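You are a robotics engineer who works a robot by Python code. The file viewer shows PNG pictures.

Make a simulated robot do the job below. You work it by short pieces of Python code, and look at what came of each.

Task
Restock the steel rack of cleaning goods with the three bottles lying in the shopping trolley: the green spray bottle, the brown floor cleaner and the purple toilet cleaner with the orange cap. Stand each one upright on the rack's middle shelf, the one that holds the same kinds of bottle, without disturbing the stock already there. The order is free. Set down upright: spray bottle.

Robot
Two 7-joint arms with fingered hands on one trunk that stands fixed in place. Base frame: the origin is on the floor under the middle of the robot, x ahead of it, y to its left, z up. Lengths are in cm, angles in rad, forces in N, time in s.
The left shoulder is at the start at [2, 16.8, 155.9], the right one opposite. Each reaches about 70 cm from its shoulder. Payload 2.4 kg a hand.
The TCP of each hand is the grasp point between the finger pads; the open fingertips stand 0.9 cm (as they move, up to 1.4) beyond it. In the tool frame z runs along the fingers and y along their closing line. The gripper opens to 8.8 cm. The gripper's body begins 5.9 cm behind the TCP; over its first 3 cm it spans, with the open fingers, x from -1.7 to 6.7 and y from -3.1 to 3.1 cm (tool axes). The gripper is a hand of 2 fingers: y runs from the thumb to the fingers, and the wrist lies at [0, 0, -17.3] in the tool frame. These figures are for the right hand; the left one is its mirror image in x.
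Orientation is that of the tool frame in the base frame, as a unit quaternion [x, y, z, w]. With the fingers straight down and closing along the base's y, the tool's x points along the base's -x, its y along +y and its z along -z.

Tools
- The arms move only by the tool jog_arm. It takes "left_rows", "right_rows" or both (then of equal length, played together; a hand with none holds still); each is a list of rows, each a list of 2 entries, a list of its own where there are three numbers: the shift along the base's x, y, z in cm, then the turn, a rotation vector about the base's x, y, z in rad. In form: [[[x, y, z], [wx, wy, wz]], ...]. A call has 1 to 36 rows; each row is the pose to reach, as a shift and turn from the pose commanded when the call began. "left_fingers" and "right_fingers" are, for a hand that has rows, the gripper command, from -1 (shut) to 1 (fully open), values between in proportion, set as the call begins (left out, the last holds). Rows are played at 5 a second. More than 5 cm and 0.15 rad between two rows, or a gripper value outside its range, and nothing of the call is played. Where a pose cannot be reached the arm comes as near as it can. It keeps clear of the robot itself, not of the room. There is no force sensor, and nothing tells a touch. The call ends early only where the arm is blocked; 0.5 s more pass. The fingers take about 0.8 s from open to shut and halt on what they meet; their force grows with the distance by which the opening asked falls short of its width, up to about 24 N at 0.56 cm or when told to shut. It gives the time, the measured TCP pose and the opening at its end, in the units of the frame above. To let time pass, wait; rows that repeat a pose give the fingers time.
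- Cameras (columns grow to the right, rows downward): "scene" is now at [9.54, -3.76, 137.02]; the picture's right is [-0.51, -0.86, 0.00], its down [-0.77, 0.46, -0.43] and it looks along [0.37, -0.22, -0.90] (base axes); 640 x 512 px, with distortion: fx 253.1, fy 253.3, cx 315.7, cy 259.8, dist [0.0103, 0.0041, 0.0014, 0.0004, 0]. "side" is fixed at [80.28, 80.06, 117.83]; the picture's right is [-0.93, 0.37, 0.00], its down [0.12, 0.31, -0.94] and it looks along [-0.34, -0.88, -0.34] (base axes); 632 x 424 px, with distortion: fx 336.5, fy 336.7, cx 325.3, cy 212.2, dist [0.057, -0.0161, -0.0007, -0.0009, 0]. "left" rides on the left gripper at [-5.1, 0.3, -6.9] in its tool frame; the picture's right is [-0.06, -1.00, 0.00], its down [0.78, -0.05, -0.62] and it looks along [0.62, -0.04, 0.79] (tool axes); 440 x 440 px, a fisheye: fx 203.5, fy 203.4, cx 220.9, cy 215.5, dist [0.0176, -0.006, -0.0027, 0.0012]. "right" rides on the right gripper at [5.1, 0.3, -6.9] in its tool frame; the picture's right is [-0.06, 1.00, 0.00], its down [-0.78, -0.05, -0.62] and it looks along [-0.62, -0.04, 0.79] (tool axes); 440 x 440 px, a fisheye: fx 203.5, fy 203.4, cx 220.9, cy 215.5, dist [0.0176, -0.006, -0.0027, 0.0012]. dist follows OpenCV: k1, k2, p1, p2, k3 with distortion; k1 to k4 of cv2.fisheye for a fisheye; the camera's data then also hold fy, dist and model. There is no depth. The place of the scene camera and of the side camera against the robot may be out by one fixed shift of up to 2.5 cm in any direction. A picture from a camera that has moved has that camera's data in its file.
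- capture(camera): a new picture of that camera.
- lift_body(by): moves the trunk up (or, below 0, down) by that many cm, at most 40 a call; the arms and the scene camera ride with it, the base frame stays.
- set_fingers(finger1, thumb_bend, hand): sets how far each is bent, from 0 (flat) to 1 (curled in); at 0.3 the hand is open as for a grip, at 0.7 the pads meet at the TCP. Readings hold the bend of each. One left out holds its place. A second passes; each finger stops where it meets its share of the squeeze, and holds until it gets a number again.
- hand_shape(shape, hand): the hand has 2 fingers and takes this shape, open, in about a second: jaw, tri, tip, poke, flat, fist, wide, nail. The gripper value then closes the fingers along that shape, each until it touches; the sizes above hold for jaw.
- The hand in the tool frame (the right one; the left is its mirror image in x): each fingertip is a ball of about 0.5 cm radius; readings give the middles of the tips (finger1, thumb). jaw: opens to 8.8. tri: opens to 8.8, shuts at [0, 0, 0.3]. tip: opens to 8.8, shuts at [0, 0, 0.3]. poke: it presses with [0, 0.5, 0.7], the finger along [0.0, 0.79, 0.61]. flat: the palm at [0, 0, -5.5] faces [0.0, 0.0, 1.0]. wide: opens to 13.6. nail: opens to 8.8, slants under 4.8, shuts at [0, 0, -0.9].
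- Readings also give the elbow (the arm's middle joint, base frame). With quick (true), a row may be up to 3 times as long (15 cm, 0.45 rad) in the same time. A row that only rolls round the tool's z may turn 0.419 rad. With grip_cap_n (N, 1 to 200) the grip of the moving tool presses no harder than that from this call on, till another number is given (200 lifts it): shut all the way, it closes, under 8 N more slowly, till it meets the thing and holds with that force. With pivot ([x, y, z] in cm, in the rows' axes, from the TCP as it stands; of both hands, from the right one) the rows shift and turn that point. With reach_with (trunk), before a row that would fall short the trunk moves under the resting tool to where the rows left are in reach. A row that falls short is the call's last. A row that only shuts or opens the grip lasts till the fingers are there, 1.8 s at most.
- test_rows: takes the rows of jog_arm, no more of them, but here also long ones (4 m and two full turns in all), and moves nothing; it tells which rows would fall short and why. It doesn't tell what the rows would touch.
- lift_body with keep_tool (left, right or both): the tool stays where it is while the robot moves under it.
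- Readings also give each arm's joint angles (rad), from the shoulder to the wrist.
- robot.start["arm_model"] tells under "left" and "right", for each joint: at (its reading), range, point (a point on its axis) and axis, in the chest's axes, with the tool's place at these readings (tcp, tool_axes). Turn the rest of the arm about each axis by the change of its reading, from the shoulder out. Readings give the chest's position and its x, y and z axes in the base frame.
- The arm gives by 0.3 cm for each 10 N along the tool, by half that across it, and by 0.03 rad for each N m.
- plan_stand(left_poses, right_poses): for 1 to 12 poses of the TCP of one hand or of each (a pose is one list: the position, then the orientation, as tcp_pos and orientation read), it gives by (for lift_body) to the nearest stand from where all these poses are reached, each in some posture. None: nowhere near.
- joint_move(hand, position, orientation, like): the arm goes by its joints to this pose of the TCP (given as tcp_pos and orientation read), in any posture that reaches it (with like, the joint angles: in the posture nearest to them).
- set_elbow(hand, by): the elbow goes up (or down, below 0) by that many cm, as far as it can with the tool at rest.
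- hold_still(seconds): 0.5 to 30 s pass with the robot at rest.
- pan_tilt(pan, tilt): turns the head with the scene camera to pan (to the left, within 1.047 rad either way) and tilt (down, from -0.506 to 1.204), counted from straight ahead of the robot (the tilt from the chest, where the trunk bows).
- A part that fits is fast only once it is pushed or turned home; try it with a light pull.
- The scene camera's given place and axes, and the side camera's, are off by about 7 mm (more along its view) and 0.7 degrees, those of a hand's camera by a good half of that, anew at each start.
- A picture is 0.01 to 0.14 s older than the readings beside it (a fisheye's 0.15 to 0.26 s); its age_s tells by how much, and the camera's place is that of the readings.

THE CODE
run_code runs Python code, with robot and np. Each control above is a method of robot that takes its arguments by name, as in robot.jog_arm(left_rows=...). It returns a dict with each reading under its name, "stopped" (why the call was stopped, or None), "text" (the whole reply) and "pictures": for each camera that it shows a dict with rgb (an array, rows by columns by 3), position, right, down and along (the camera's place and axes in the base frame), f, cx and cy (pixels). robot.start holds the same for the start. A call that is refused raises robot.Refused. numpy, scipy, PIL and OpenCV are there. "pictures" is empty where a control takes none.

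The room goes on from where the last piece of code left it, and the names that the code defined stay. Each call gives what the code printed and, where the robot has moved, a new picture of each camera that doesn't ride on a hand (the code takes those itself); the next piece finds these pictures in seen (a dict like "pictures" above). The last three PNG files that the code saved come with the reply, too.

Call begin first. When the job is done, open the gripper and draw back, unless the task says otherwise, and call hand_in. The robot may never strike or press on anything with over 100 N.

Request:
begin()

```text
The code runs in /workdir/runs/start0.
clock: 0.0
left_tcp_pos: [39.77, 30.21, 117.98]
left_orientation: [0.0, 1.0, 0.0, 0.0]
left_finger_gap: 8.78
left_shape: jaw
left_bend: [0.3, 0.3]
left_fingertips: [[0.05, 4.91, 0.24], [0.04, -4.97, 0.22]]
left_joint angles: [0.456, 0.611, -0.356, 1.309, 0.691, -1.602, 1.7]
left_elbow: [14.1, 31.67, 136.71]
right_tcp_pos: [41.3, -0.29, 122.88]
right_orientation: [-0.001, 1.0, 0.0, -0.001]
right_finger_gap: 8.81
right_shape: jaw
right_bend: [0.3, 0.3]
right_fingertips: [[-0.07, 4.85, 0.36], [0.01, -4.87, 0.34]]
right_joint angles: [0.845, 0.141, -0.993, 1.285, -2.391, 1.7, 2.436]
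right_elbow: [23.17, -18.06, 138.93]
trunk travel left (down, up): [-78.8, 6.2]
chest position: [0.63, 0.2, 155.93]
chest axes: [[1.0, 0.0004, -0.0036], [-0.0004, 1.0, -0.001], [0.0036, 0.001, 1.0]]
head pan, tilt: [-0.539, 1.122]
at 0 s; pictures: scene, side
```

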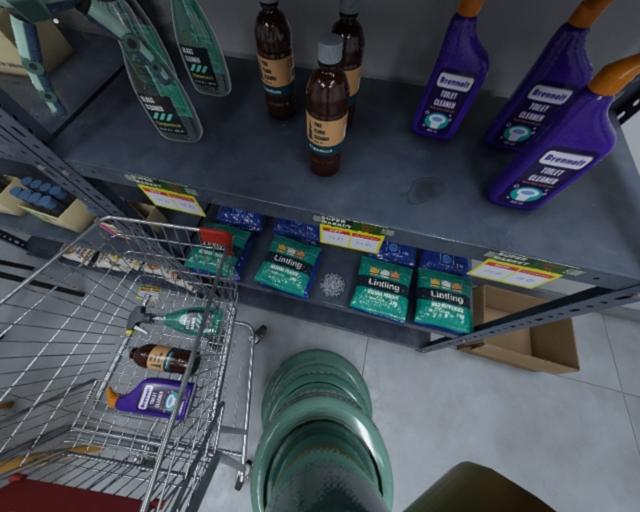

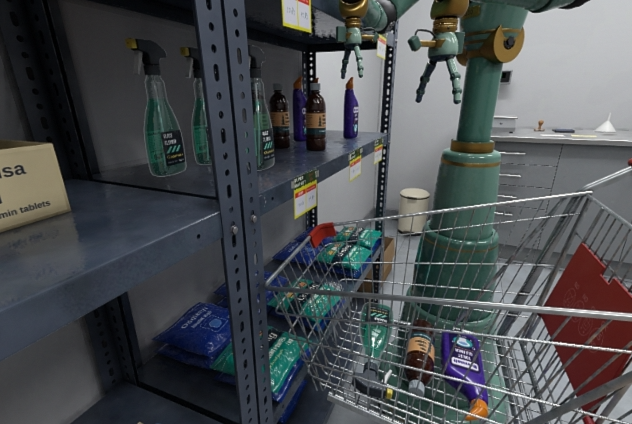

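```python
import os, json
print(os.getcwd())
for k,v in robot.start.items():
    if k not in('pictures','text'): print(k, v)
for c,p in robot.start['pictures'].items():
    print(c,{k:(v if k!='rgb' else v.shape) for k,v in p.items()})
from PIL import Image
for c,p in robot.start['pictures'].items():
    im=Image.fromarray(p['rgb']); im.resize((im.width*2,im.height*2),Image.LANCZOS).save(f'{c}0.png')
```

```text
/workdir/runs/start0
stopped None
clock 0.0
left_tcp_pos [39.77, 30.21, 117.98]
left_orientation [0.0, 1.0, 0.0, 0.0]
left_finger_gap 8.78
left_shape jaw
left_bend [0.3, 0.3]
left_fingertips [[0.05, 4.91, 0.24], [0.04, -4.97, 0.22]]
left_joint angles [0.456, 0.611, -0.356, 1.309, 0.691, -1.602, 1.7]
left_elbow [14.1, 31.67, 136.71]
right_tcp_pos [41.3, -0.29, 122.88]
right_orientation [-0.001, 1.0, 0.0, -0.001]
right_finger_gap 8.81
right_shape jaw
right_bend [0.3, 0.3]
right_fingertips [[-0.07, 4.85, 0.36], [0.01, -4.87, 0.34]]
right_joint angles [0.845, 0.141, -0.993, 1.285, -2.391, 1.7, 2.436]
right_elbow [23.17, -18.06, 138.93]
trunk travel left (down, up) [-78.8, 6.2]
chest position [0.63, 0.2, 155.93]
chest axes [[1.0, 0.0004, -0.0036], [-0.0004, 1.0, -0.001], [0.0036, 0.001, 1.0]]
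head pan, tilt [-0.539, 1.122]
arm_model {'left': {'at': [0.45536, 0.61156, -0.35692, 1.30882, 0.69028, -1.60204, 1.69908], 'range': [[-1.15192, 2.96706], [-0.40143, 2.56563], [-2.56563, 2.56563], [0.03491, 2.51327], [-2.86234, 2.86234], [-2.00713, 2.00713], [-3.00197, 3.00197]], 'point': [[1.5, 10.21, 0.05], [1.5, 16.62, 0.06], [4.44, 21.29, -5.89], [13.86, 31.38, -19.13], [22.07, 32.09, -20.96], [38.89, 29.92, -20.33], [38.93, 29.93, -25.83]], 'axis': [[0.0, -1.0, -0.001], [0.8967, -0.0004, 0.4427], [-0.3625, -0.5748, 0.7336], [-0.0751, -0.7666, -0.6378], [-0.9911, 0.1276, -0.0367], [-0.1277, -0.9918, -0.0018], [-0.0057, -0.0011, 1.0]], 'slides': [False, False, False, False, False, False, False], 'tcp': [38.99, 29.94, -37.64], 'tool_axes': [[-1.0, -0.0003, -0.0057], [-0.0003, 1.0, 0.0011], [0.0057, 0.0011, -1.0]]}, 'right': {'at': [0.84526, 0.14155, -0.99362, 1.28439, -2.39058, 1.7003, 2.43718], 'range': [[-1.15192, 2.96706], [-0.40143, 2.56563], [-2.56563, 2.56563], [0.03491, 2.51327], [-2.86234, 2.86234], [-2.00713, 2.00713], [-3.00197, 3.00197]], 'point': [[1.5, -10.53, 0.03], [1.5, -16.94, 0.02], [7.53, -18.08, -5.29], [22.82, -18.46, -16.77], [29.55, -13.43, -17.68], [40.43, -0.6, -15.42], [40.46, -0.6, -20.92]], 'axis': [[0.0, -1.0, -0.001], [-0.6612, 0.0008, -0.7502], [0.7427, -0.1404, -0.6547], [0.4963, -0.5409, 0.679], [0.641, 0.7558, 0.1335], [-0.7623, 0.6472, -0.0038], [0.0058, 0.0009, -1.0]], 'slides': [False, False, False, False, False, False, False], 'tcp': [40.53, -0.59, -32.73], 'tool_axes': [[-1.0, -0.0006, -0.0058], [-0.0006, 1.0, 0.0009], [0.0058, 0.0009, -1.0]]}}
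scene {'position': array([  9.54,  -3.76, 137.02]), 'right': array([-0.5139, -0.8578,  0.0025]), 'down': array([-0.7747,  0.4628, -0.4309]), 'along': array([ 0.3685, -0.2234, -0.9024]), 'f': 253.1, 'cx': 315.7, 'cy': 259.8, 'fy': 253.3, 'dist': array([0.0103, 0.0041, 0.0014, 0.0004, 0.    ]), 'model': 'radial', 'age_s': 0.03, 'rgb': (512, 640, 3)}
right {'position': array([ 3.6170e+01, -2.0000e-02,  1.2979e+02]), 'right': array([6.130e-02, 9.981e-01, 6.000e-04]), 'down': array([ 0.7851, -0.0486,  0.6175]), 'along': array([ 0.6164, -0.0374, -0.7866]), 'f': 203.5, 'cx': 220.9, 'cy': 215.5, 'fy': 203.4, 'dist': array([ 0.0176, -0.006 , -0.0027,  0.0012]), 'model': 'fisheye', 'age_s': 0.232, 'rgb': (440, 440, 3)}
left {'position': array([ 44.86,  30.52, 124.83]), 'right': array([ 6.18e-02, -9.98e-01, -7.00e-04]), 'down': array([-0.7839, -0.0489,  0.619 ]), 'along': array([-0.6179, -0.0377, -0.7854]), 'f': 203.5, 'cx': 220.9, 'cy': 215.5, 'fy': 203.4, 'dist': array([ 0.0176, -0.006 , -0.0027,  0.0012]), 'model': 'fisheye', 'age_s': 0.228, 'rgb': (440, 440, 3)}
side {'position': array([ 80.28,  80.06, 117.83]), 'right': array([-0.9306,  0.366 ,  0.    ]), 'down': array([ 0.123 ,  0.3126, -0.9419]), 'along': array([-0.3448, -0.8765, -0.3359]), 'f': 336.5, 'cx': 325.3, 'cy': 212.2, 'fy': 336.7, 'dist': array([ 0.057 , -0.0161, -0.0007, -0.0009,  0.    ]), 'model': 'radial', 'age_s': 0.077, 'rgb': (424, 632, 3)}
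at 0 s; pictures: right0.png, left0.png, side0.png
```

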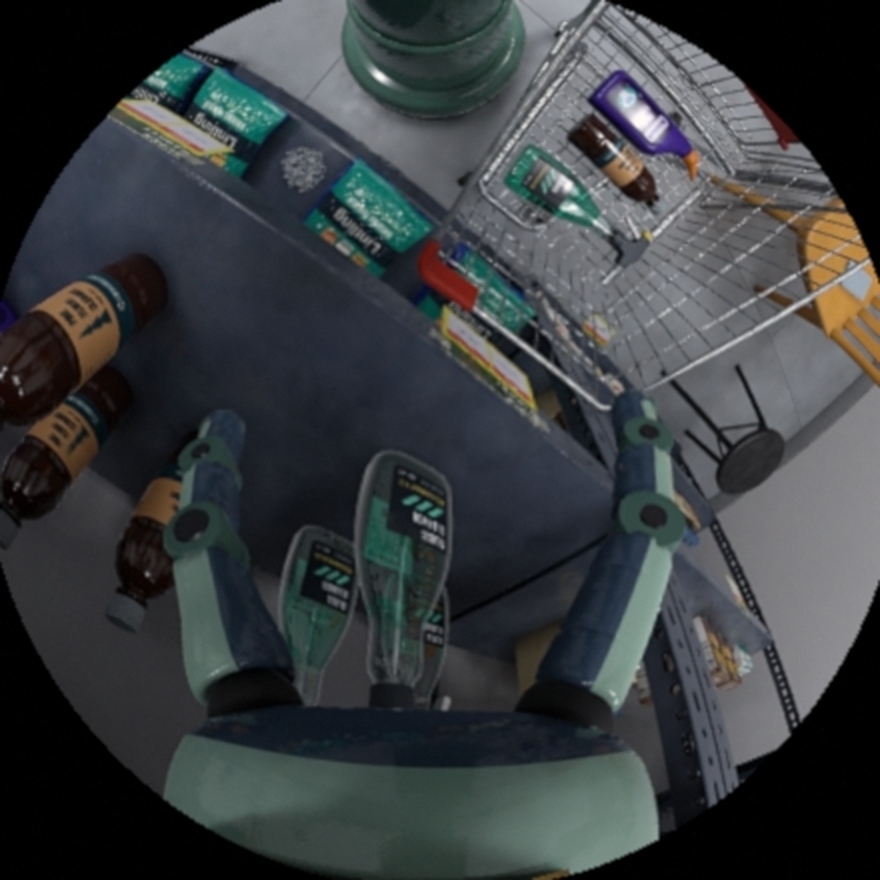

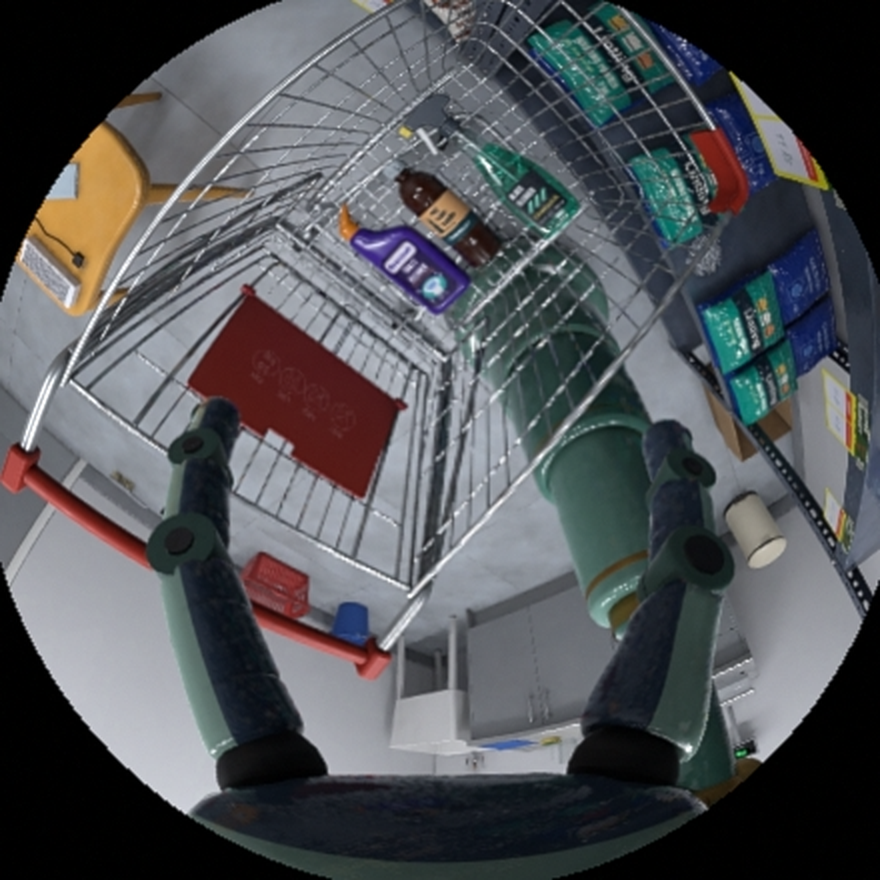

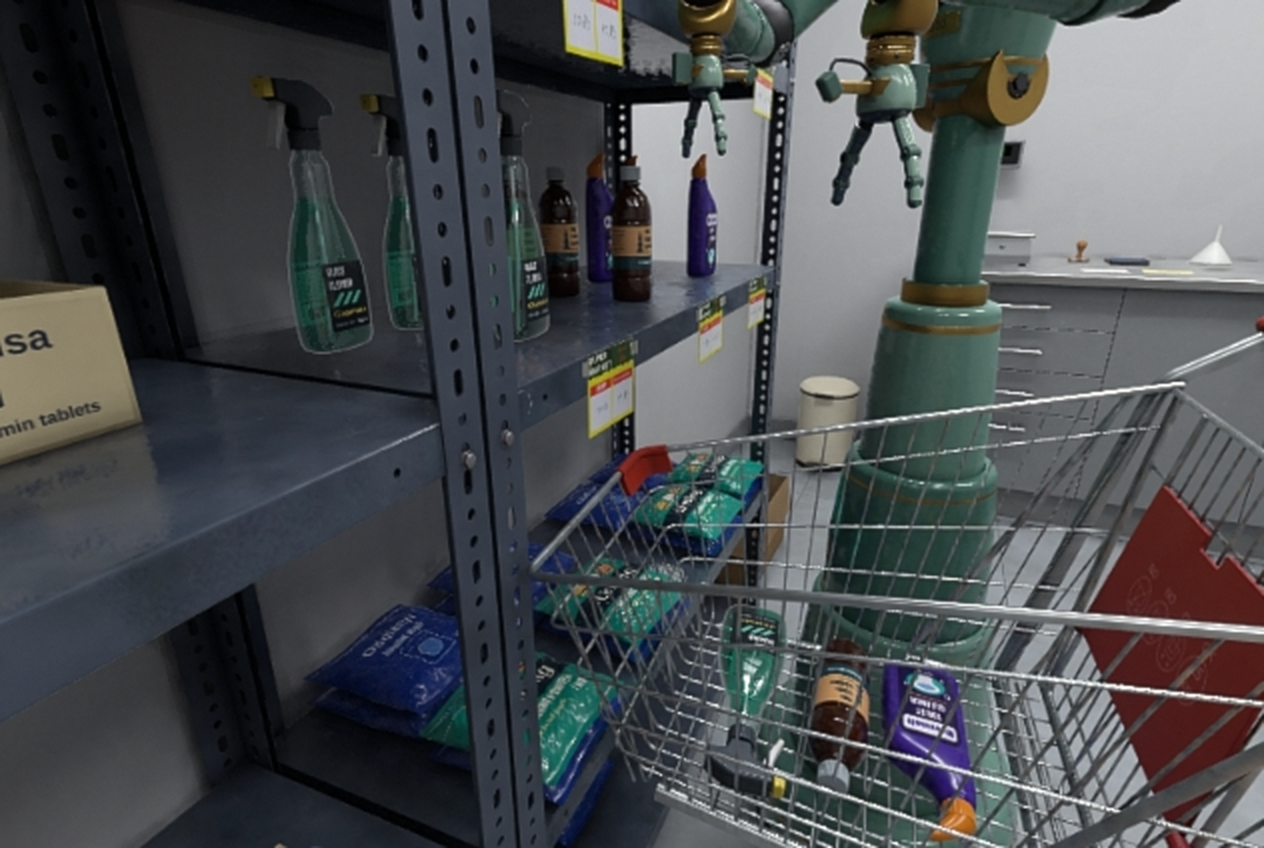

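View /workdir/runs/start0/scene0.png

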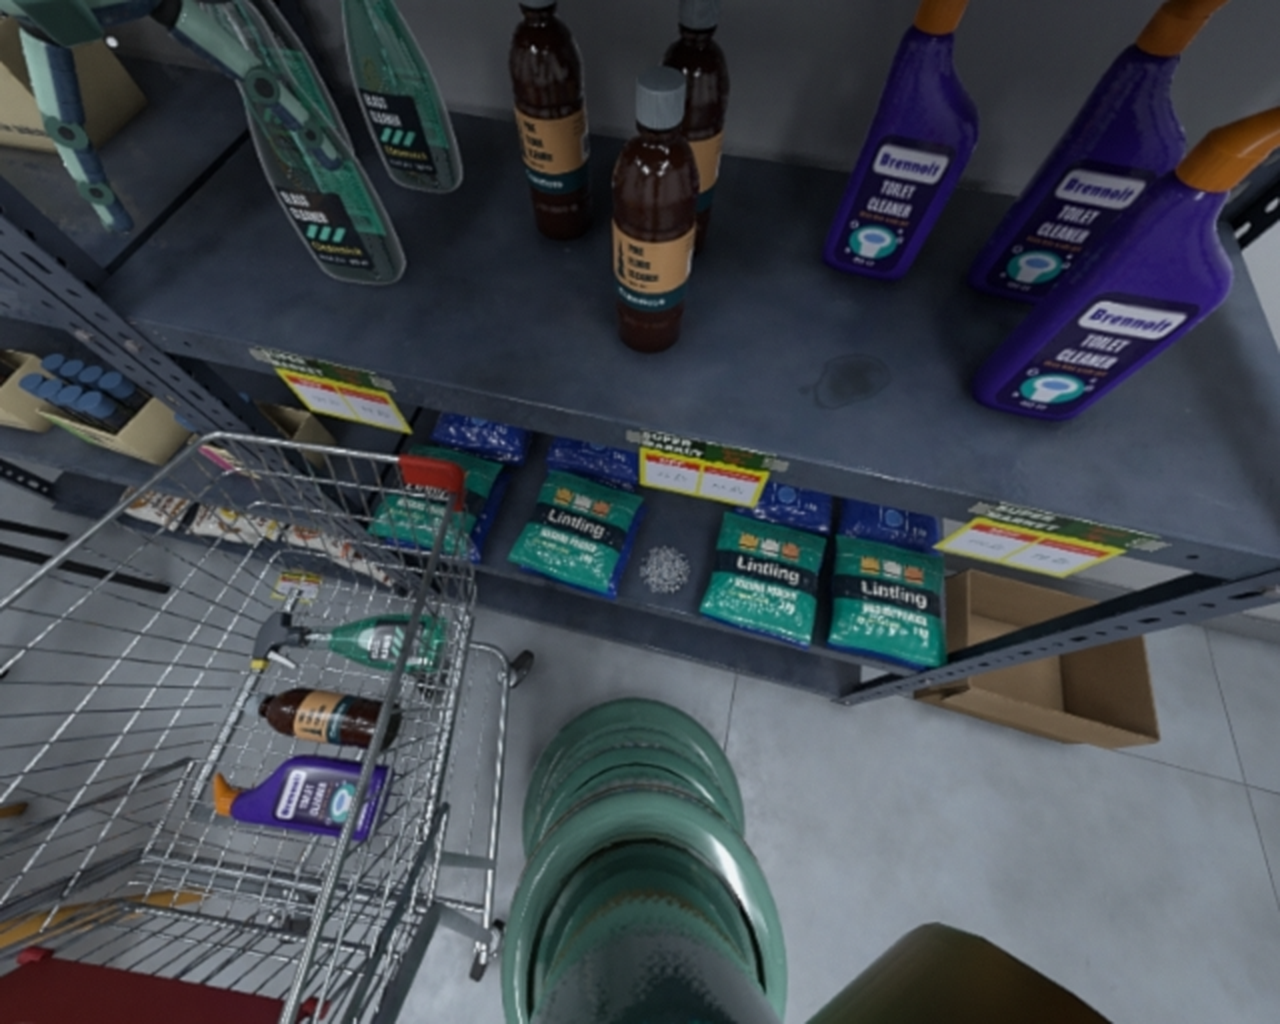

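```python
import cv2
from PIL import Image, ImageDraw
from scipy.spatial.transform import Rotation as Rot
np.set_printoptions(precision=2,suppress=True,linewidth=160)
def K(p): return np.array([[p['f'],0,p['cx']],[0,p.get('fy',p['f']),p['cy']],[0,0,1.]])
def Rc(p): return np.array([p['right'],p['down'],p['along']],float).T
def ray(p,u,v):
    pt=np.array([[[u,v]]],float)
    if p['model']=='fisheye':
        x=(u-p['cx'])/p['f']; y=(v-p['cy'])/p['fy']; td=np.hypot(x,y); k=p['dist']; t=td
        for i in range(30):
            f=t*(1+k[0]*t**2+k[1]*t**4+k[2]*t**6+k[3]*t**8)-td
            df=1+3*k[0]*t**2+5*k[1]*t**4+7*k[2]*t**6+9*k[3]*t**8
            t-=f/df
        d=np.array([np.sin(t)*x/max(td,1e-9),np.sin(t)*y/max(td,1e-9),np.cos(t)])
    else:
        n=cv2.undistortPoints(pt,K(p),np.array(p['dist'],float))[0,0]; d=np.array([n[0],n[1],1])
    d=Rc(p)@d
    return np.array(p['position'],float), d/np.linalg.norm(d)
def proj(p,X):
    X=np.atleast_2d(np.array(X,float)); c=(X-p['position'])@Rc(p)
    if p['model']=='fisheye':
        r=np.hypot(c[:,0],c[:,1]); t=np.arctan2(r,c[:,2]); k=p['dist']
        td=t*(1+k[0]*t**2+k[1]*t**4+k[2]*t**6+k[3]*t**8)
        return np.c_[p['cx']+p['f']*td*c[:,0]/np.maximum(r,1e-9),p['cy']+p['fy']*td*c[:,1]/np.maximum(r,1e-9)]
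    o,_=cv2.projectPoints(c,np.zeros(3),np.zeros(3),K(p),np.array(p['dist'],float)); o=o[:,0]
    o[c[:,2]<0.1]=np.nan
    return o
def tri(*obs):
    A=np.zeros((3,3));b=np.zeros(3);rs=[]
    for p,u,v in obs:
        o,d=ray(p,u,v); M=np.eye(3)-np.outer(d,d); A+=M;b+=M@o; rs.append((o,M))
    X=np.linalg.solve(A,b)
    return X,[round(float(np.linalg.norm(M@(X-o))),2) for o,M in rs]
def onz(p,u,v,z):
    o,d=ray(p,u,v); return o+d*(z-o[2])/d[2]
def save(p,name,s=2,box=None,pts=None,gamma=1):
    a=p['rgb']
    if gamma!=1: a=(255*(a/255.)**gamma).astype(np.uint8)
    im=Image.fromarray(a); x0=y0=0
    if box: im=im.crop(box); x0,y0=box[:2]
    im=im.resize((int(im.width*s),int(im.height*s)),Image.BICUBIC)
    d=ImageDraw.Draw(im)
    if box:
        st=20 if s>=3 else 50
        for x in range((x0//st+1)*st,box[2],st):
            X=(x-x0+.5)*s; d.line([X,0,X,8],fill='yellow'); d.text((X+2,8),str(x),fill='yellow')
        for y in range((y0//st+1)*st,box[3],st):
            Y=(y-y0+.5)*s; d.line([0,Y,8,Y],fill='yellow'); d.text((10,Y-5),str(y),fill='yellow')
    if pts is not None:
        for q in proj(p,pts):
            if np.isnan(q).any(): continue
            X=(q[0]-x0+.5)*s;Y=(q[1]-y0+.5)*s; d.ellipse([X-2,Y-2,X+2,Y+2],fill='red')
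    im.save(name)
P0=robot.start['pictures']; S,D,L,R=P0['scene'],P0['side'],P0['left'],P0['right']
def h(p,u,v): return (p,u/2-.25,v/2-.25)
print('purple tip',tri(h(S,217,775),h(L,343,207),h(R,696,177)))
print('purple cap',tri(h(S,226,800),h(L,349,231),h(R,691,158),h(D,958,815)))
print('purple label logo',tri(h(S,342,803),h(L,435,290),h(R,628,99),h(D,918,686)))
print('brown cap',tri(h(S,255,706),h(L,396,170),h(D,833,775)))
print('spray nozzle',tri(h(S,258,664),h(L,405,132),h(R,648,236),h(D,778,787)))
print('red corner',tri(h(S,440,472),h(L,725,165),h(R,440,275),h(D,645,465)))
print('brown front cap top',tri(h(S,661,80),h(D,630,167)))
print('brown front bottom',tri(h(S,650,335),h(D,632,295),h(R,140,290)))
print('tag1 lower right',tri(h(S,411,432),h(R,444,310),h(D,634,412)))
print('tag1 lower left',tri(h(S,312,411),h(R,530,408),h(D,589,437)))
```

```text
purple tip (array([36.79, 45.04, 59.95]), [0.63, 0.37, 0.52])
purple cap (array([33.28, 44.22, 59.5 ]), [0.35, 0.56, 0.43, 0.62])
purple label logo (array([24.79, 30.26, 61.27]), [0.41, 1.01, 0.35, 1.42])
brown cap (array([43.06, 37.26, 61.07]), [0.33, 0.29, 0.48])
spray nozzle (array([48.85, 36.05, 60.44]), [0.17, 0.19, 0.25, 0.36])
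red corner (array([50.21, -0.5 , 81.63]), [0.47, 0.63, 0.63, 0.74])
brown front cap top (array([ 42.19, -25.49, 119.99]), [0.13, 0.13])
brown front bottom (array([ 41.69, -25.75, 100.36]), [1.11, 0.38, 0.84])
tag1 lower right (array([51.41, -0.2 , 89.37]), [0.46, 0.64, 0.26])
tag1 lower left (array([61.12,  8.92, 90.43]), [1.57, 2.47, 1.02])
at 0 s; pictures: none, as the robot has not moved
```

```python
r=robot.pan_tilt(pan=-0.6,tilt=0.45); print(r['text']); print(r['pictures'].keys())
S1=robot.capture(camera='scene')['pictures']['scene']; save(S1,'s1.png',2,gamma=.7)
r=robot.pan_tilt(pan=0.7,tilt=1.0)
S2=robot.capture(camera='scene')['pictures']['scene']; save(S2,'s2.png',2)
r=robot.pan_tilt(pan=0.0,tilt=0.6)
S3=robot.capture(camera='scene')['pictures']['scene']; save(S3,'s3.png',2,gamma=.7)
for s in (S1,S2,S3): print(s['position'],s['along'])
```

```text
clock: 1.4
left_tcp_pos: [39.75, 30.2, 117.96]
left_orientation: [0.0, 1.0, 0.0, 0.0]
left_finger_gap: 8.78
left_shape: jaw
left_bend: [0.3, 0.3]
left_fingertips: [[0.05, 4.91, 0.24], [0.04, -4.97, 0.22]]
left_joint angles: [0.456, 0.613, -0.356, 1.309, 0.691, -1.602, 1.698]
left_elbow: [14.1, 31.67, 136.71]
right_tcp_pos: [41.27, -0.29, 122.89]
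right_orientation: [0.0, 1.0, 0.0, -0.001]
right_finger_gap: 8.81
right_shape: jaw
right_bend: [0.3, 0.3]
right_fingertips: [[-0.07, 4.85, 0.36], [0.01, -4.87, 0.34]]
right_joint angles: [0.845, 0.141, -0.995, 1.285, -2.391, 1.702, 2.438]
right_elbow: [23.17, -18.06, 138.93]
trunk travel left (down, up): [-78.8, 6.2]
chest position: [0.63, 0.2, 155.93]
chest axes: [[1.0, 0.0, -0.0036], [0.0, 1.0, -0.001], [0.0036, 0.001, 1.0]]
head pan, tilt: [-0.6, 0.45]
dict_keys([])
[ 13.11  -6.74 143.92] [ 0.74 -0.51 -0.44]
[  9.74   5.78 138.01] [ 0.41  0.35 -0.84]
[ 14.64   0.15 142.14] [ 0.82 -0.   -0.57]
at 5 s; pictures: scene, side, s1.png, s2.png, s3.png
```

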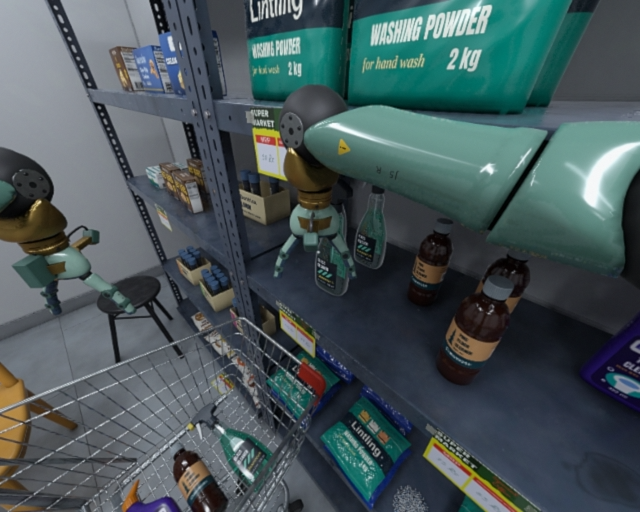

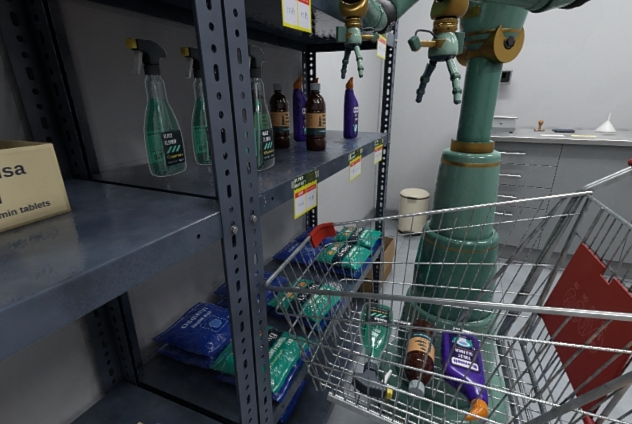

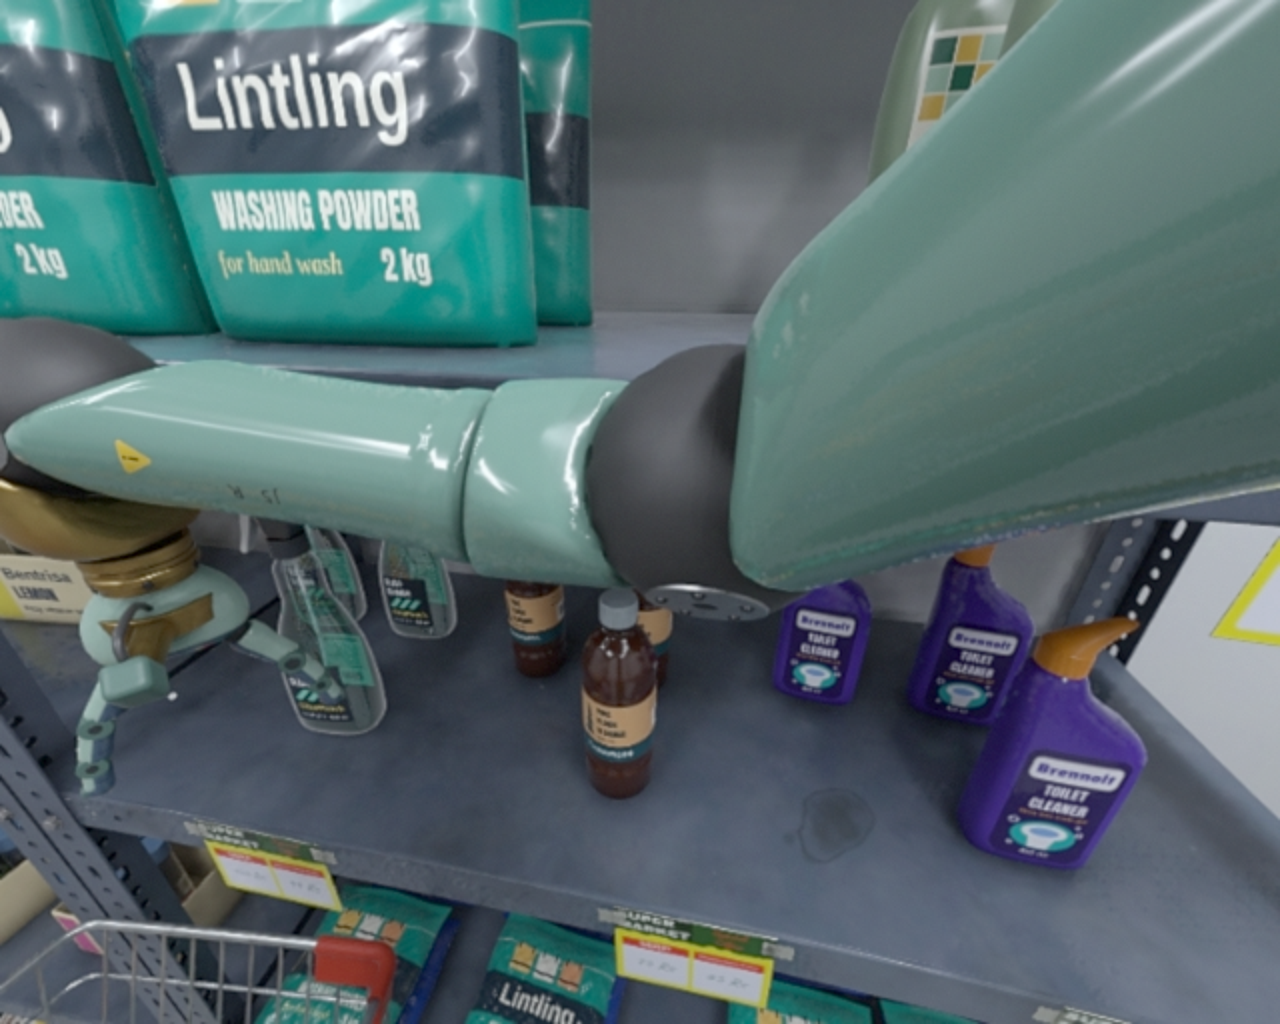

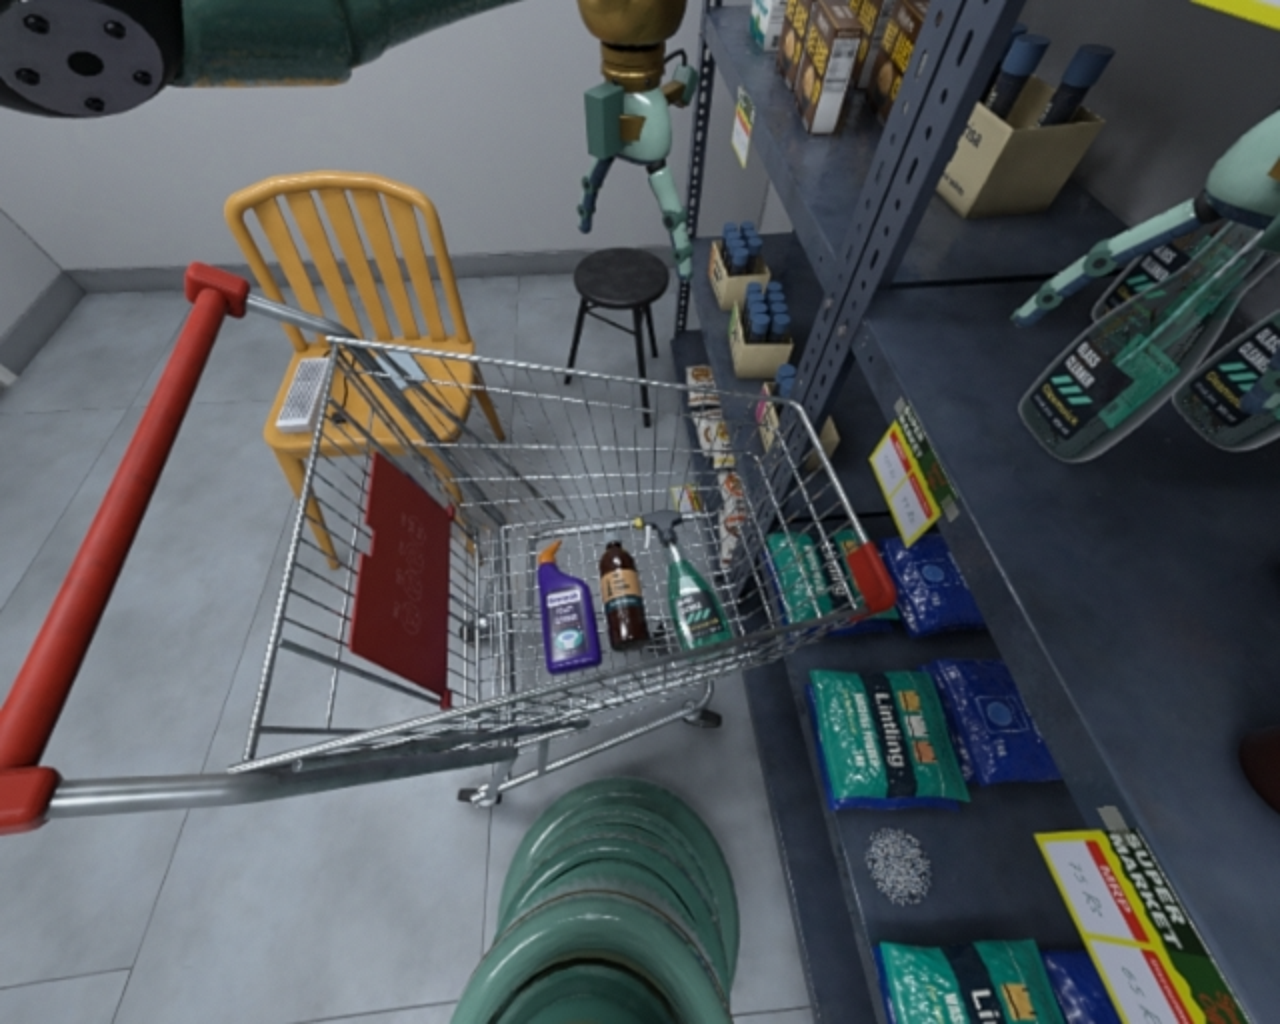

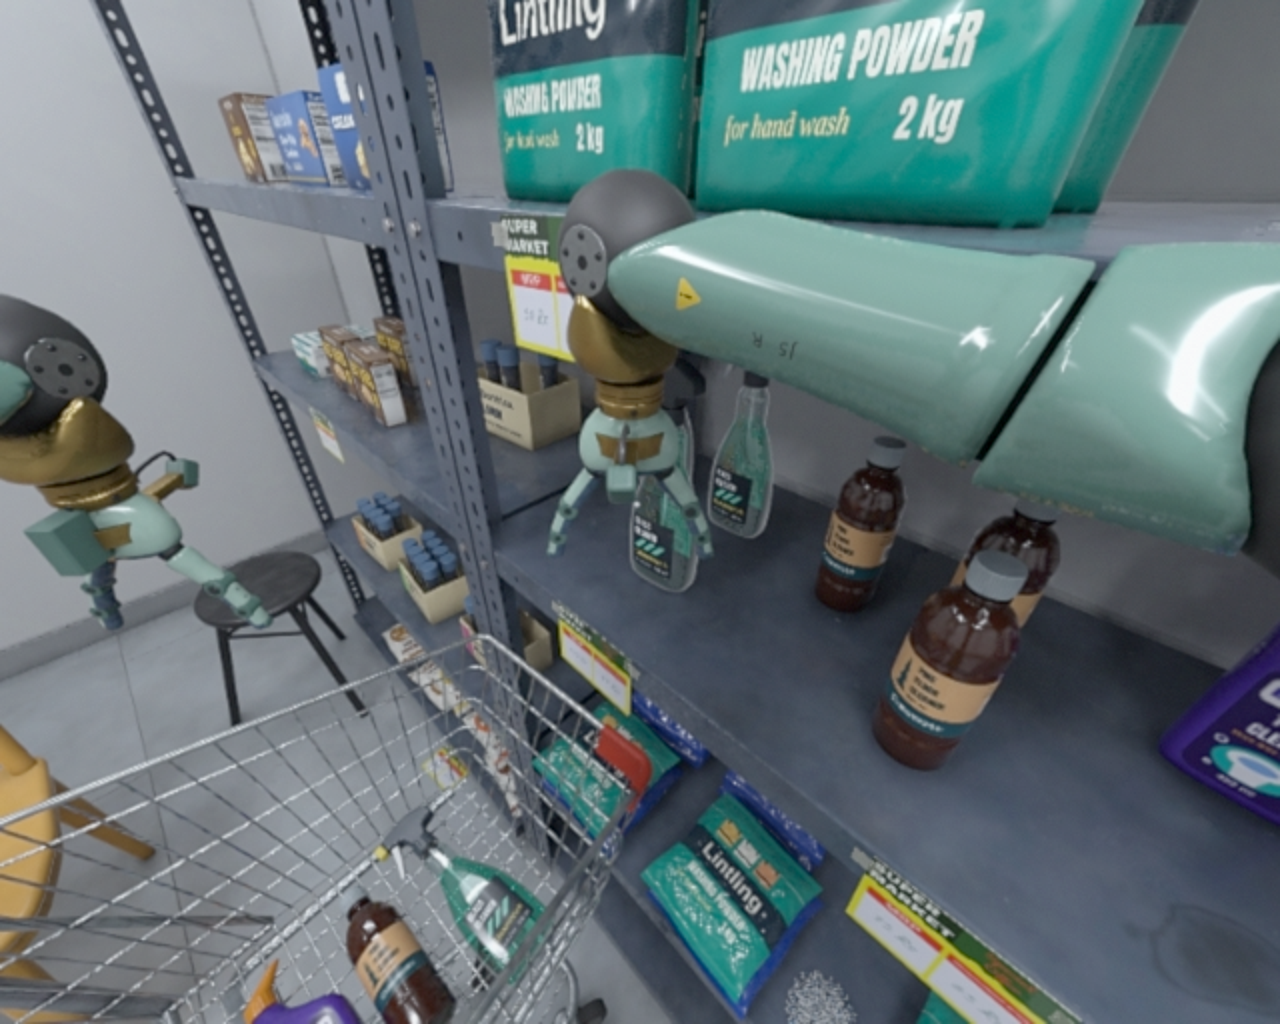

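```python
print('rim far-front corner',tri(h(S,213,436),h(S2,795,403),h(S3,482,638),h(D,533,573),h(R,612,405)))
print('rim near rear',tri(h(S2,240,767),h(L,414,590),h(D,1178,386)))
print('rim far rear',tri(h(S2,332,341),h(L,68,382)))
print('red corner',tri(h(S,455,470),h(S2,888,603),h(S3,648,775),h(L,740,205),h(D,660,450)))
print('handle near',tri(h(S2,20,795),h(L,372,660)))
print('handle far',tri(h(S2,215,285),h(L,20,468)))
print('tag2 lower left',tri(h(S,640,484),h(S1,616,973),h(S3,846,912),h(S2,1034,833)))
print('tag2 lower right',tri(h(S,757,508),h(S1,767,1008),h(D,722,345)))
print('tag1 lower right',tri(h(S,411,432),h(S1,341,910),h(S3,631,712),h(S2,908,547),h(R,444,310),h(D,634,412)))
print('stain',tri(h(S,851,380),h(S1,836,824),h(S3,1215,965)))
print('upper tag ll',tri(h(S3,516,343),h(D,566,50)))
print('bolt', tri(h(S3,415,229),h(S3,415,229),h(D,507,0)))
print('bolt mid', tri(h(S3,488,565),h(S1,50,822),h(D,507,437)))
for z in (98,99,100):
    print(z,[onz(S,u/2,v/2,z) for u,v in [(130,310),(420,378),(640,420),(900,480),(1240,550)]])
print('side edge',[onz(D,u/2,v/2,98.5) for u,v in [(520,386),(600,352),(700,305),(770,272)]])
```

```text
rim far-front corner (array([69.85, 23.21, 82.12]), [0.4, 0.46, 0.41, 0.41, 0.22])
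rim near rear (array([-5.17, 31.18, 95.88]), [0.26, 0.7, 0.91])
rim far rear (array([26.7 , 71.09, 95.55]), [0.62, 0.62])
red corner (array([47.05, -1.87, 83.49]), [1.09, 0.44, 0.05, 0.8, 0.94])
handle near (array([-11.48,  36.05, 104.29]), [1.11, 1.11])
handle far (array([ 20.5 ,  77.3 , 103.89]), [0.73, 0.73])
tag2 lower left (array([ 32.34, -18.73,  88.62]), [0.24, 0.5, 0.18, 0.6])
tag2 lower right (array([ 23.62, -27.51,  90.  ]), [0.37, 0.1, 0.44])
tag1 lower right (array([51.32,  0.04, 89.22]), [0.26, 0.32, 0.18, 0.81, 0.91, 0.11])
stain (array([ 26.8 , -38.4 ,  99.12]), [0.26, 0.29, 0.55])
upper tag ll (array([ 61.44,  10.59, 129.31]), [0.08, 0.08])
bolt (array([ 68.16,  19.53, 135.48]), [2.3, 2.3, 4.6])
bolt mid (array([71.22, 20.89, 95.77]), [0.31, 0.25, 0.1])
98 [array([73.14, 19.  , 98.  ]), array([49.37, -3.51, 98.  ]), array([ 33.98, -19.46,  98.  ]), array([ 16.62, -35.84,  98.  ]), array([ -2.25, -54.64,  98.  ])]
99 [array([71.51, 18.41, 99.  ]), array([48.35, -3.52, 99.  ]), array([ 33.36, -19.06,  99.  ]), array([ 16.44, -35.02,  99.  ]), array([ -1.94, -53.33,  99.  ])]
100 [array([ 69.88,  17.83, 100.  ]), array([ 47.32,  -3.52, 100.  ]), array([ 32.73, -18.66, 100.  ]), array([ 16.26, -34.2 , 100.  ]), array([ -1.64, -52.03, 100.  ])]
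side edge [array([68.52, 13.99, 98.5 ]), array([56.56,  2.87, 98.5 ]), array([ 30.64, -23.28,  98.5 ]), array([ -3.58, -57.74,  98.5 ])]
at 5 s; pictures: none, as the robot has not moved
```

```python
ang=np.radians(44.5)
U=np.array([np.cos(ang),np.sin(ang),0]); N=np.array([np.sin(ang),-np.cos(ang),0]); Z=np.array([0,0,1.])
def rk(X): X=np.array(X,float); return np.array([X@U,X@N,X@Z]).T
def bs(u,n,z): return u*U+n*N+z*Z
def topview(p,z,ur=(-55,75),nr=(25,85),s=10,gamma=.6):
    us=np.arange(ur[1],ur[0],-1/s); ns=np.arange(nr[1],nr[0],-1/s)
    uu,nn=np.meshgrid(us,ns); X=uu[...,None]*U+nn[...,None]*N+z*Z
    q=np.nan_to_num(proj(p,X.reshape(-1,3)),nan=-10).reshape(uu.shape+(2,)).astype(np.float32)
    a=cv2.remap(p['rgb'],q[...,0],q[...,1],cv2.INTER_CUBIC); a=(255*(a/255.)**gamma).astype(np.uint8)
    im=Image.fromarray(a); d=ImageDraw.Draw(im)
    for u in range(int(np.ceil(ur[0]/10))*10,ur[1],10):
        x=(ur[1]-u)*s; d.line([x,0,x,im.height],fill=(255,255,0)); d.text((x+2,2),str(u),fill='red')
    for n in range(int(np.ceil(nr[0]/10))*10,nr[1],10):
        y=(nr[1]-n)*s; d.line([0,y,im.width,y],fill=(255,255,0)); d.text((2,y+2),str(n),fill='red')
    return im
topview(S,99).save('t0.png'); topview(S3,99).save('t3.png'); topview(S1,99).save('t1.png')
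for nm,X in dict(rim=[69.85,23.21,82.12],red=[47.05,-1.87,83.49],nr=[-5.17,31.18,95.88],fr=[26.7,71.09,95.55],tag=[61.44,10.59,129.31],stain=[26.8,-38.4,99.12],br=[42.19,-25.49,119.99],bolt=[71.22,20.89,95.77]).items(): print(nm,rk(X))
```

```text
rim [66.09 32.4  82.12]
red [32.25 34.31 83.49]
nr [ 18.17 -25.86  95.88]
fr [ 68.87 -31.99  95.55]
tag [ 51.24  35.51 129.31]
stain [-7.8  46.17 99.12]
br [ 12.23  47.75 119.99]
bolt [65.44 35.02 95.77]
at 5 s; pictures: t0.png, t3.png, t1.png
```

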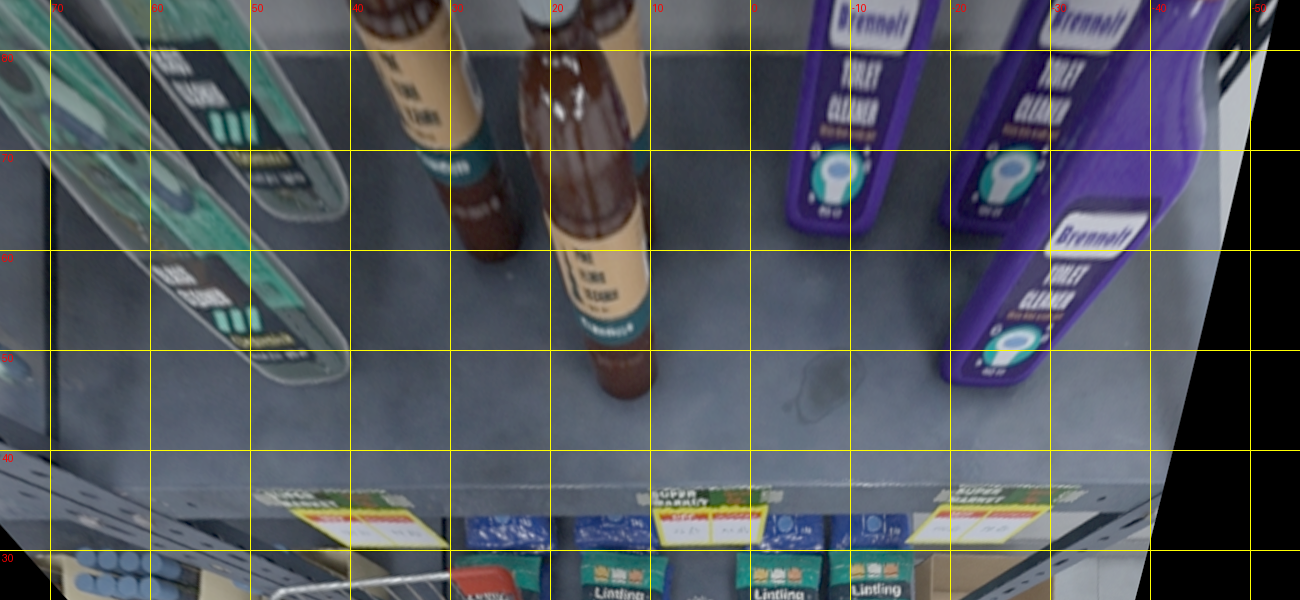

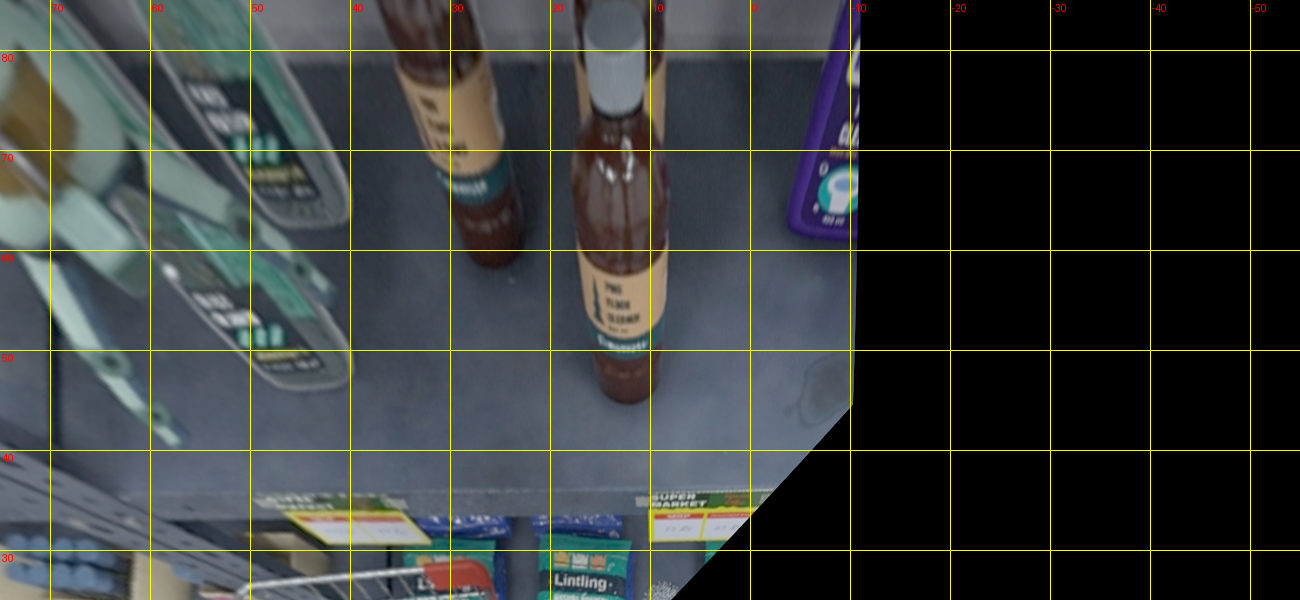

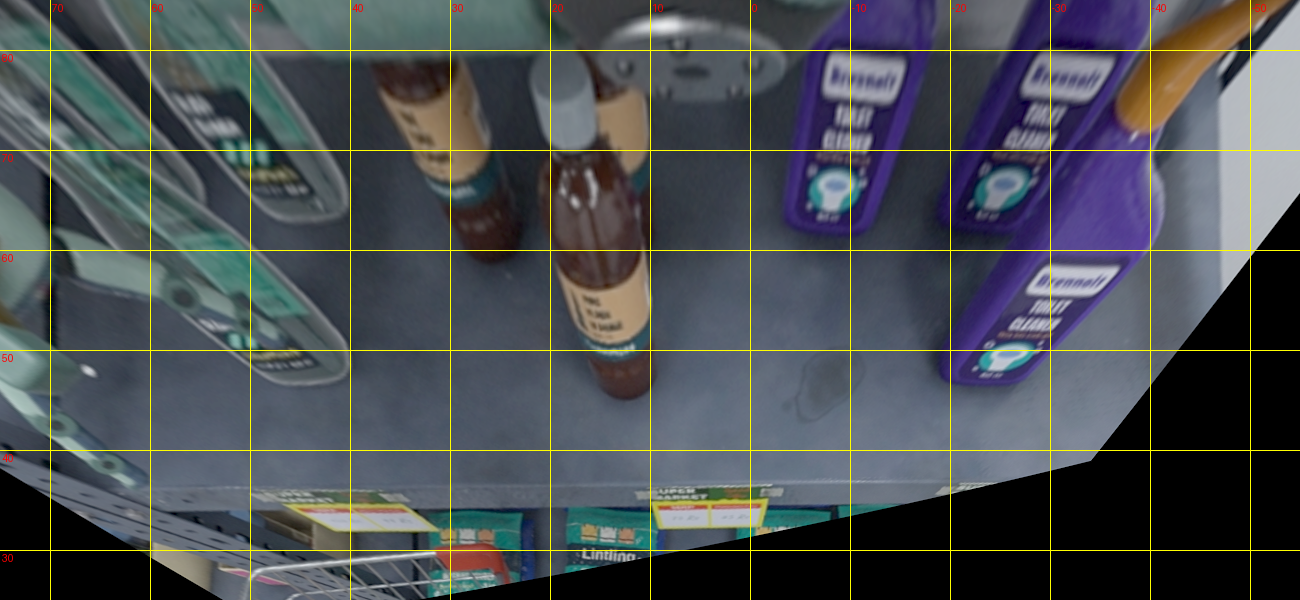

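```python
def onn(p,u,v,n):
    o,d=ray(p,u,v); return o+d*(n-o@N)/(d@N)
def hn(p,u,v,n): return rk(onn(p,u/2-.25,v/2-.25,n))
print('upper lip top',hn(S3,440,200,36),hn(S3,560,205,36),'bottom',hn(S3,440,258,36),hn(S3,500,268,36))
print('tag',hn(S3,505,255,35.7),hn(S3,516,343,35.7),hn(S3,572,362,35.7),'side',hn(D,566,50,35.7),hn(D,621,66,35.7))
print('tag2 side',hn(D,755,112,35.7),hn(D,768,118,35.7), 'S1',hn(S1,1212,636,35.7))
print('post',hn(S3,425,200,36),hn(S3,490,540,36),hn(S2,855,345,36),hn(D,520,390,36))
print('mid lip',hn(S,640,420,36),hn(S,640,447,36))
print('spray top',hn(D,290,78,65),'bottom',hn(D,330,352,65), 'front',hn(D,512,90,48.7))
print('purple top',hn(S1,1132,622,48.5),hn(D,703,154,48.5))
AM=robot.start['arm_model']
def fk_chest(hand,q):
    m=AM[hand]; Rm=np.eye(3); t=np.zeros(3); pts=[]; axs=[]
    for i in range(7):
        a=np.array(m['axis'][i]); a=a/np.linalg.norm(a); p=np.array(m['point'][i])
        pts.append(Rm@p+t); axs.append(Rm@a)
        Ri=Rot.from_rotvec(a*(q[i]-m['at'][i])).as_matrix()
        t=Rm@(p-Ri@p)+t; Rm=Rm@Ri
    return np.array(pts),np.array(axs),Rm@np.array(m['tcp'])+t,Rm@np.array(m['tool_axes']).T
def chest(r): return np.array(r['chest position']),np.array(r['chest axes']).T
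def fk(hand,q,ch):
    p,a,t,Rm=fk_chest(hand,q); c,A=ch
    return p@A.T+c,a@A.T,A@t+c,A@Rm
st=robot.start
for hd in('left','right'):
    p,a,t,Rm=fk(hd,st[hd+'_joint angles'],chest(st)); print(p,t,Rm)
    p,a,t,Rm=fk_chest(hd,np.zeros(7)); print('zero',p,t,Rm)
```

```text
upper lip top [ 61.72  36.   139.92] [ 44.04  36.   140.17] bottom [ 63.94  36.   135.03] [ 53.06  36.   135.26]
tag [ 51.52  35.7  136.42] [ 51.55  35.7  129.29] [ 43.48  35.7  129.35] side [ 50.89  35.7  129.29] [ 39.35  35.7  129.51]
tag2 side [-13.23  35.7  129.27] [-22.06  35.7  128.97] S1 [-15.87  35.7  130.2 ]
post [ 64.7   36.   139.83] [65.2 36.  99.5] [63.49 36.   94.24] [61.68 36.   99.2 ]
mid lip [ 10.26  36.   100.4 ] [10.18 36.   96.17]
spray top [ 56.56  65.   127.48] bottom [57.6  65.   99.11] front [ 41.13  48.7  127.57]
purple top [-23.38  48.5  122.5 ] [-22.5   48.5  123.11]
[[  2.13  10.41 155.96]
 [  2.12  16.82 155.97]
 [  5.05  21.48 150.  ]
 [ 14.42  31.56 136.72]
 [ 22.63  32.27 134.87]
 [ 39.45  30.11 135.47]
 [ 39.48  30.11 129.97]] [ 39.51  30.09 118.16] [[-1. -0.  0.]
 [-0.  1. -0.]
 [-0. -0. -1.]]
zero [[  1.5   10.21   0.05]
 [  1.5   16.62   0.06]
 [  1.53  16.63  -8.06]
 [  4.34  16.65 -26.97]
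 [  1.62  16.65 -34.96]
 [  1.68  16.66 -51.93]
 [  1.71  16.67 -57.43]] [  1.74  16.69 -69.24] [[-0.  1.  0.]
 [ 1.  0.  0.]
 [ 0.  0. -1.]]
[[  2.13 -10.33 155.97]
 [  2.14 -16.74 155.96]
 [  8.15 -17.88 150.63]
 [ 23.39 -18.25 139.09]
 [ 30.12 -13.22 138.16]
 [ 40.99  -0.38 140.38]
 [ 41.01  -0.38 134.88]] [ 41.04  -0.37 123.07] [[-1. -0.  0.]
 [-0.  1.  0.]
 [-0.  0. -1.]]
zero [[  1.5  -10.53   0.03]
 [  1.5  -16.94   0.02]
 [  1.53 -16.93  -8.09]
 [  4.33 -16.91 -27.01]
 [  1.62 -16.91 -35.01]
 [  1.67 -16.89 -51.99]
 [  1.7  -16.88 -57.49]] [  1.73 -16.87 -69.3 ] [[-0.  1.  0.]
 [ 1.  0.  0.]
 [ 0.  0. -1.]]
at 5 s; pictures: none, as the robot has not moved
```

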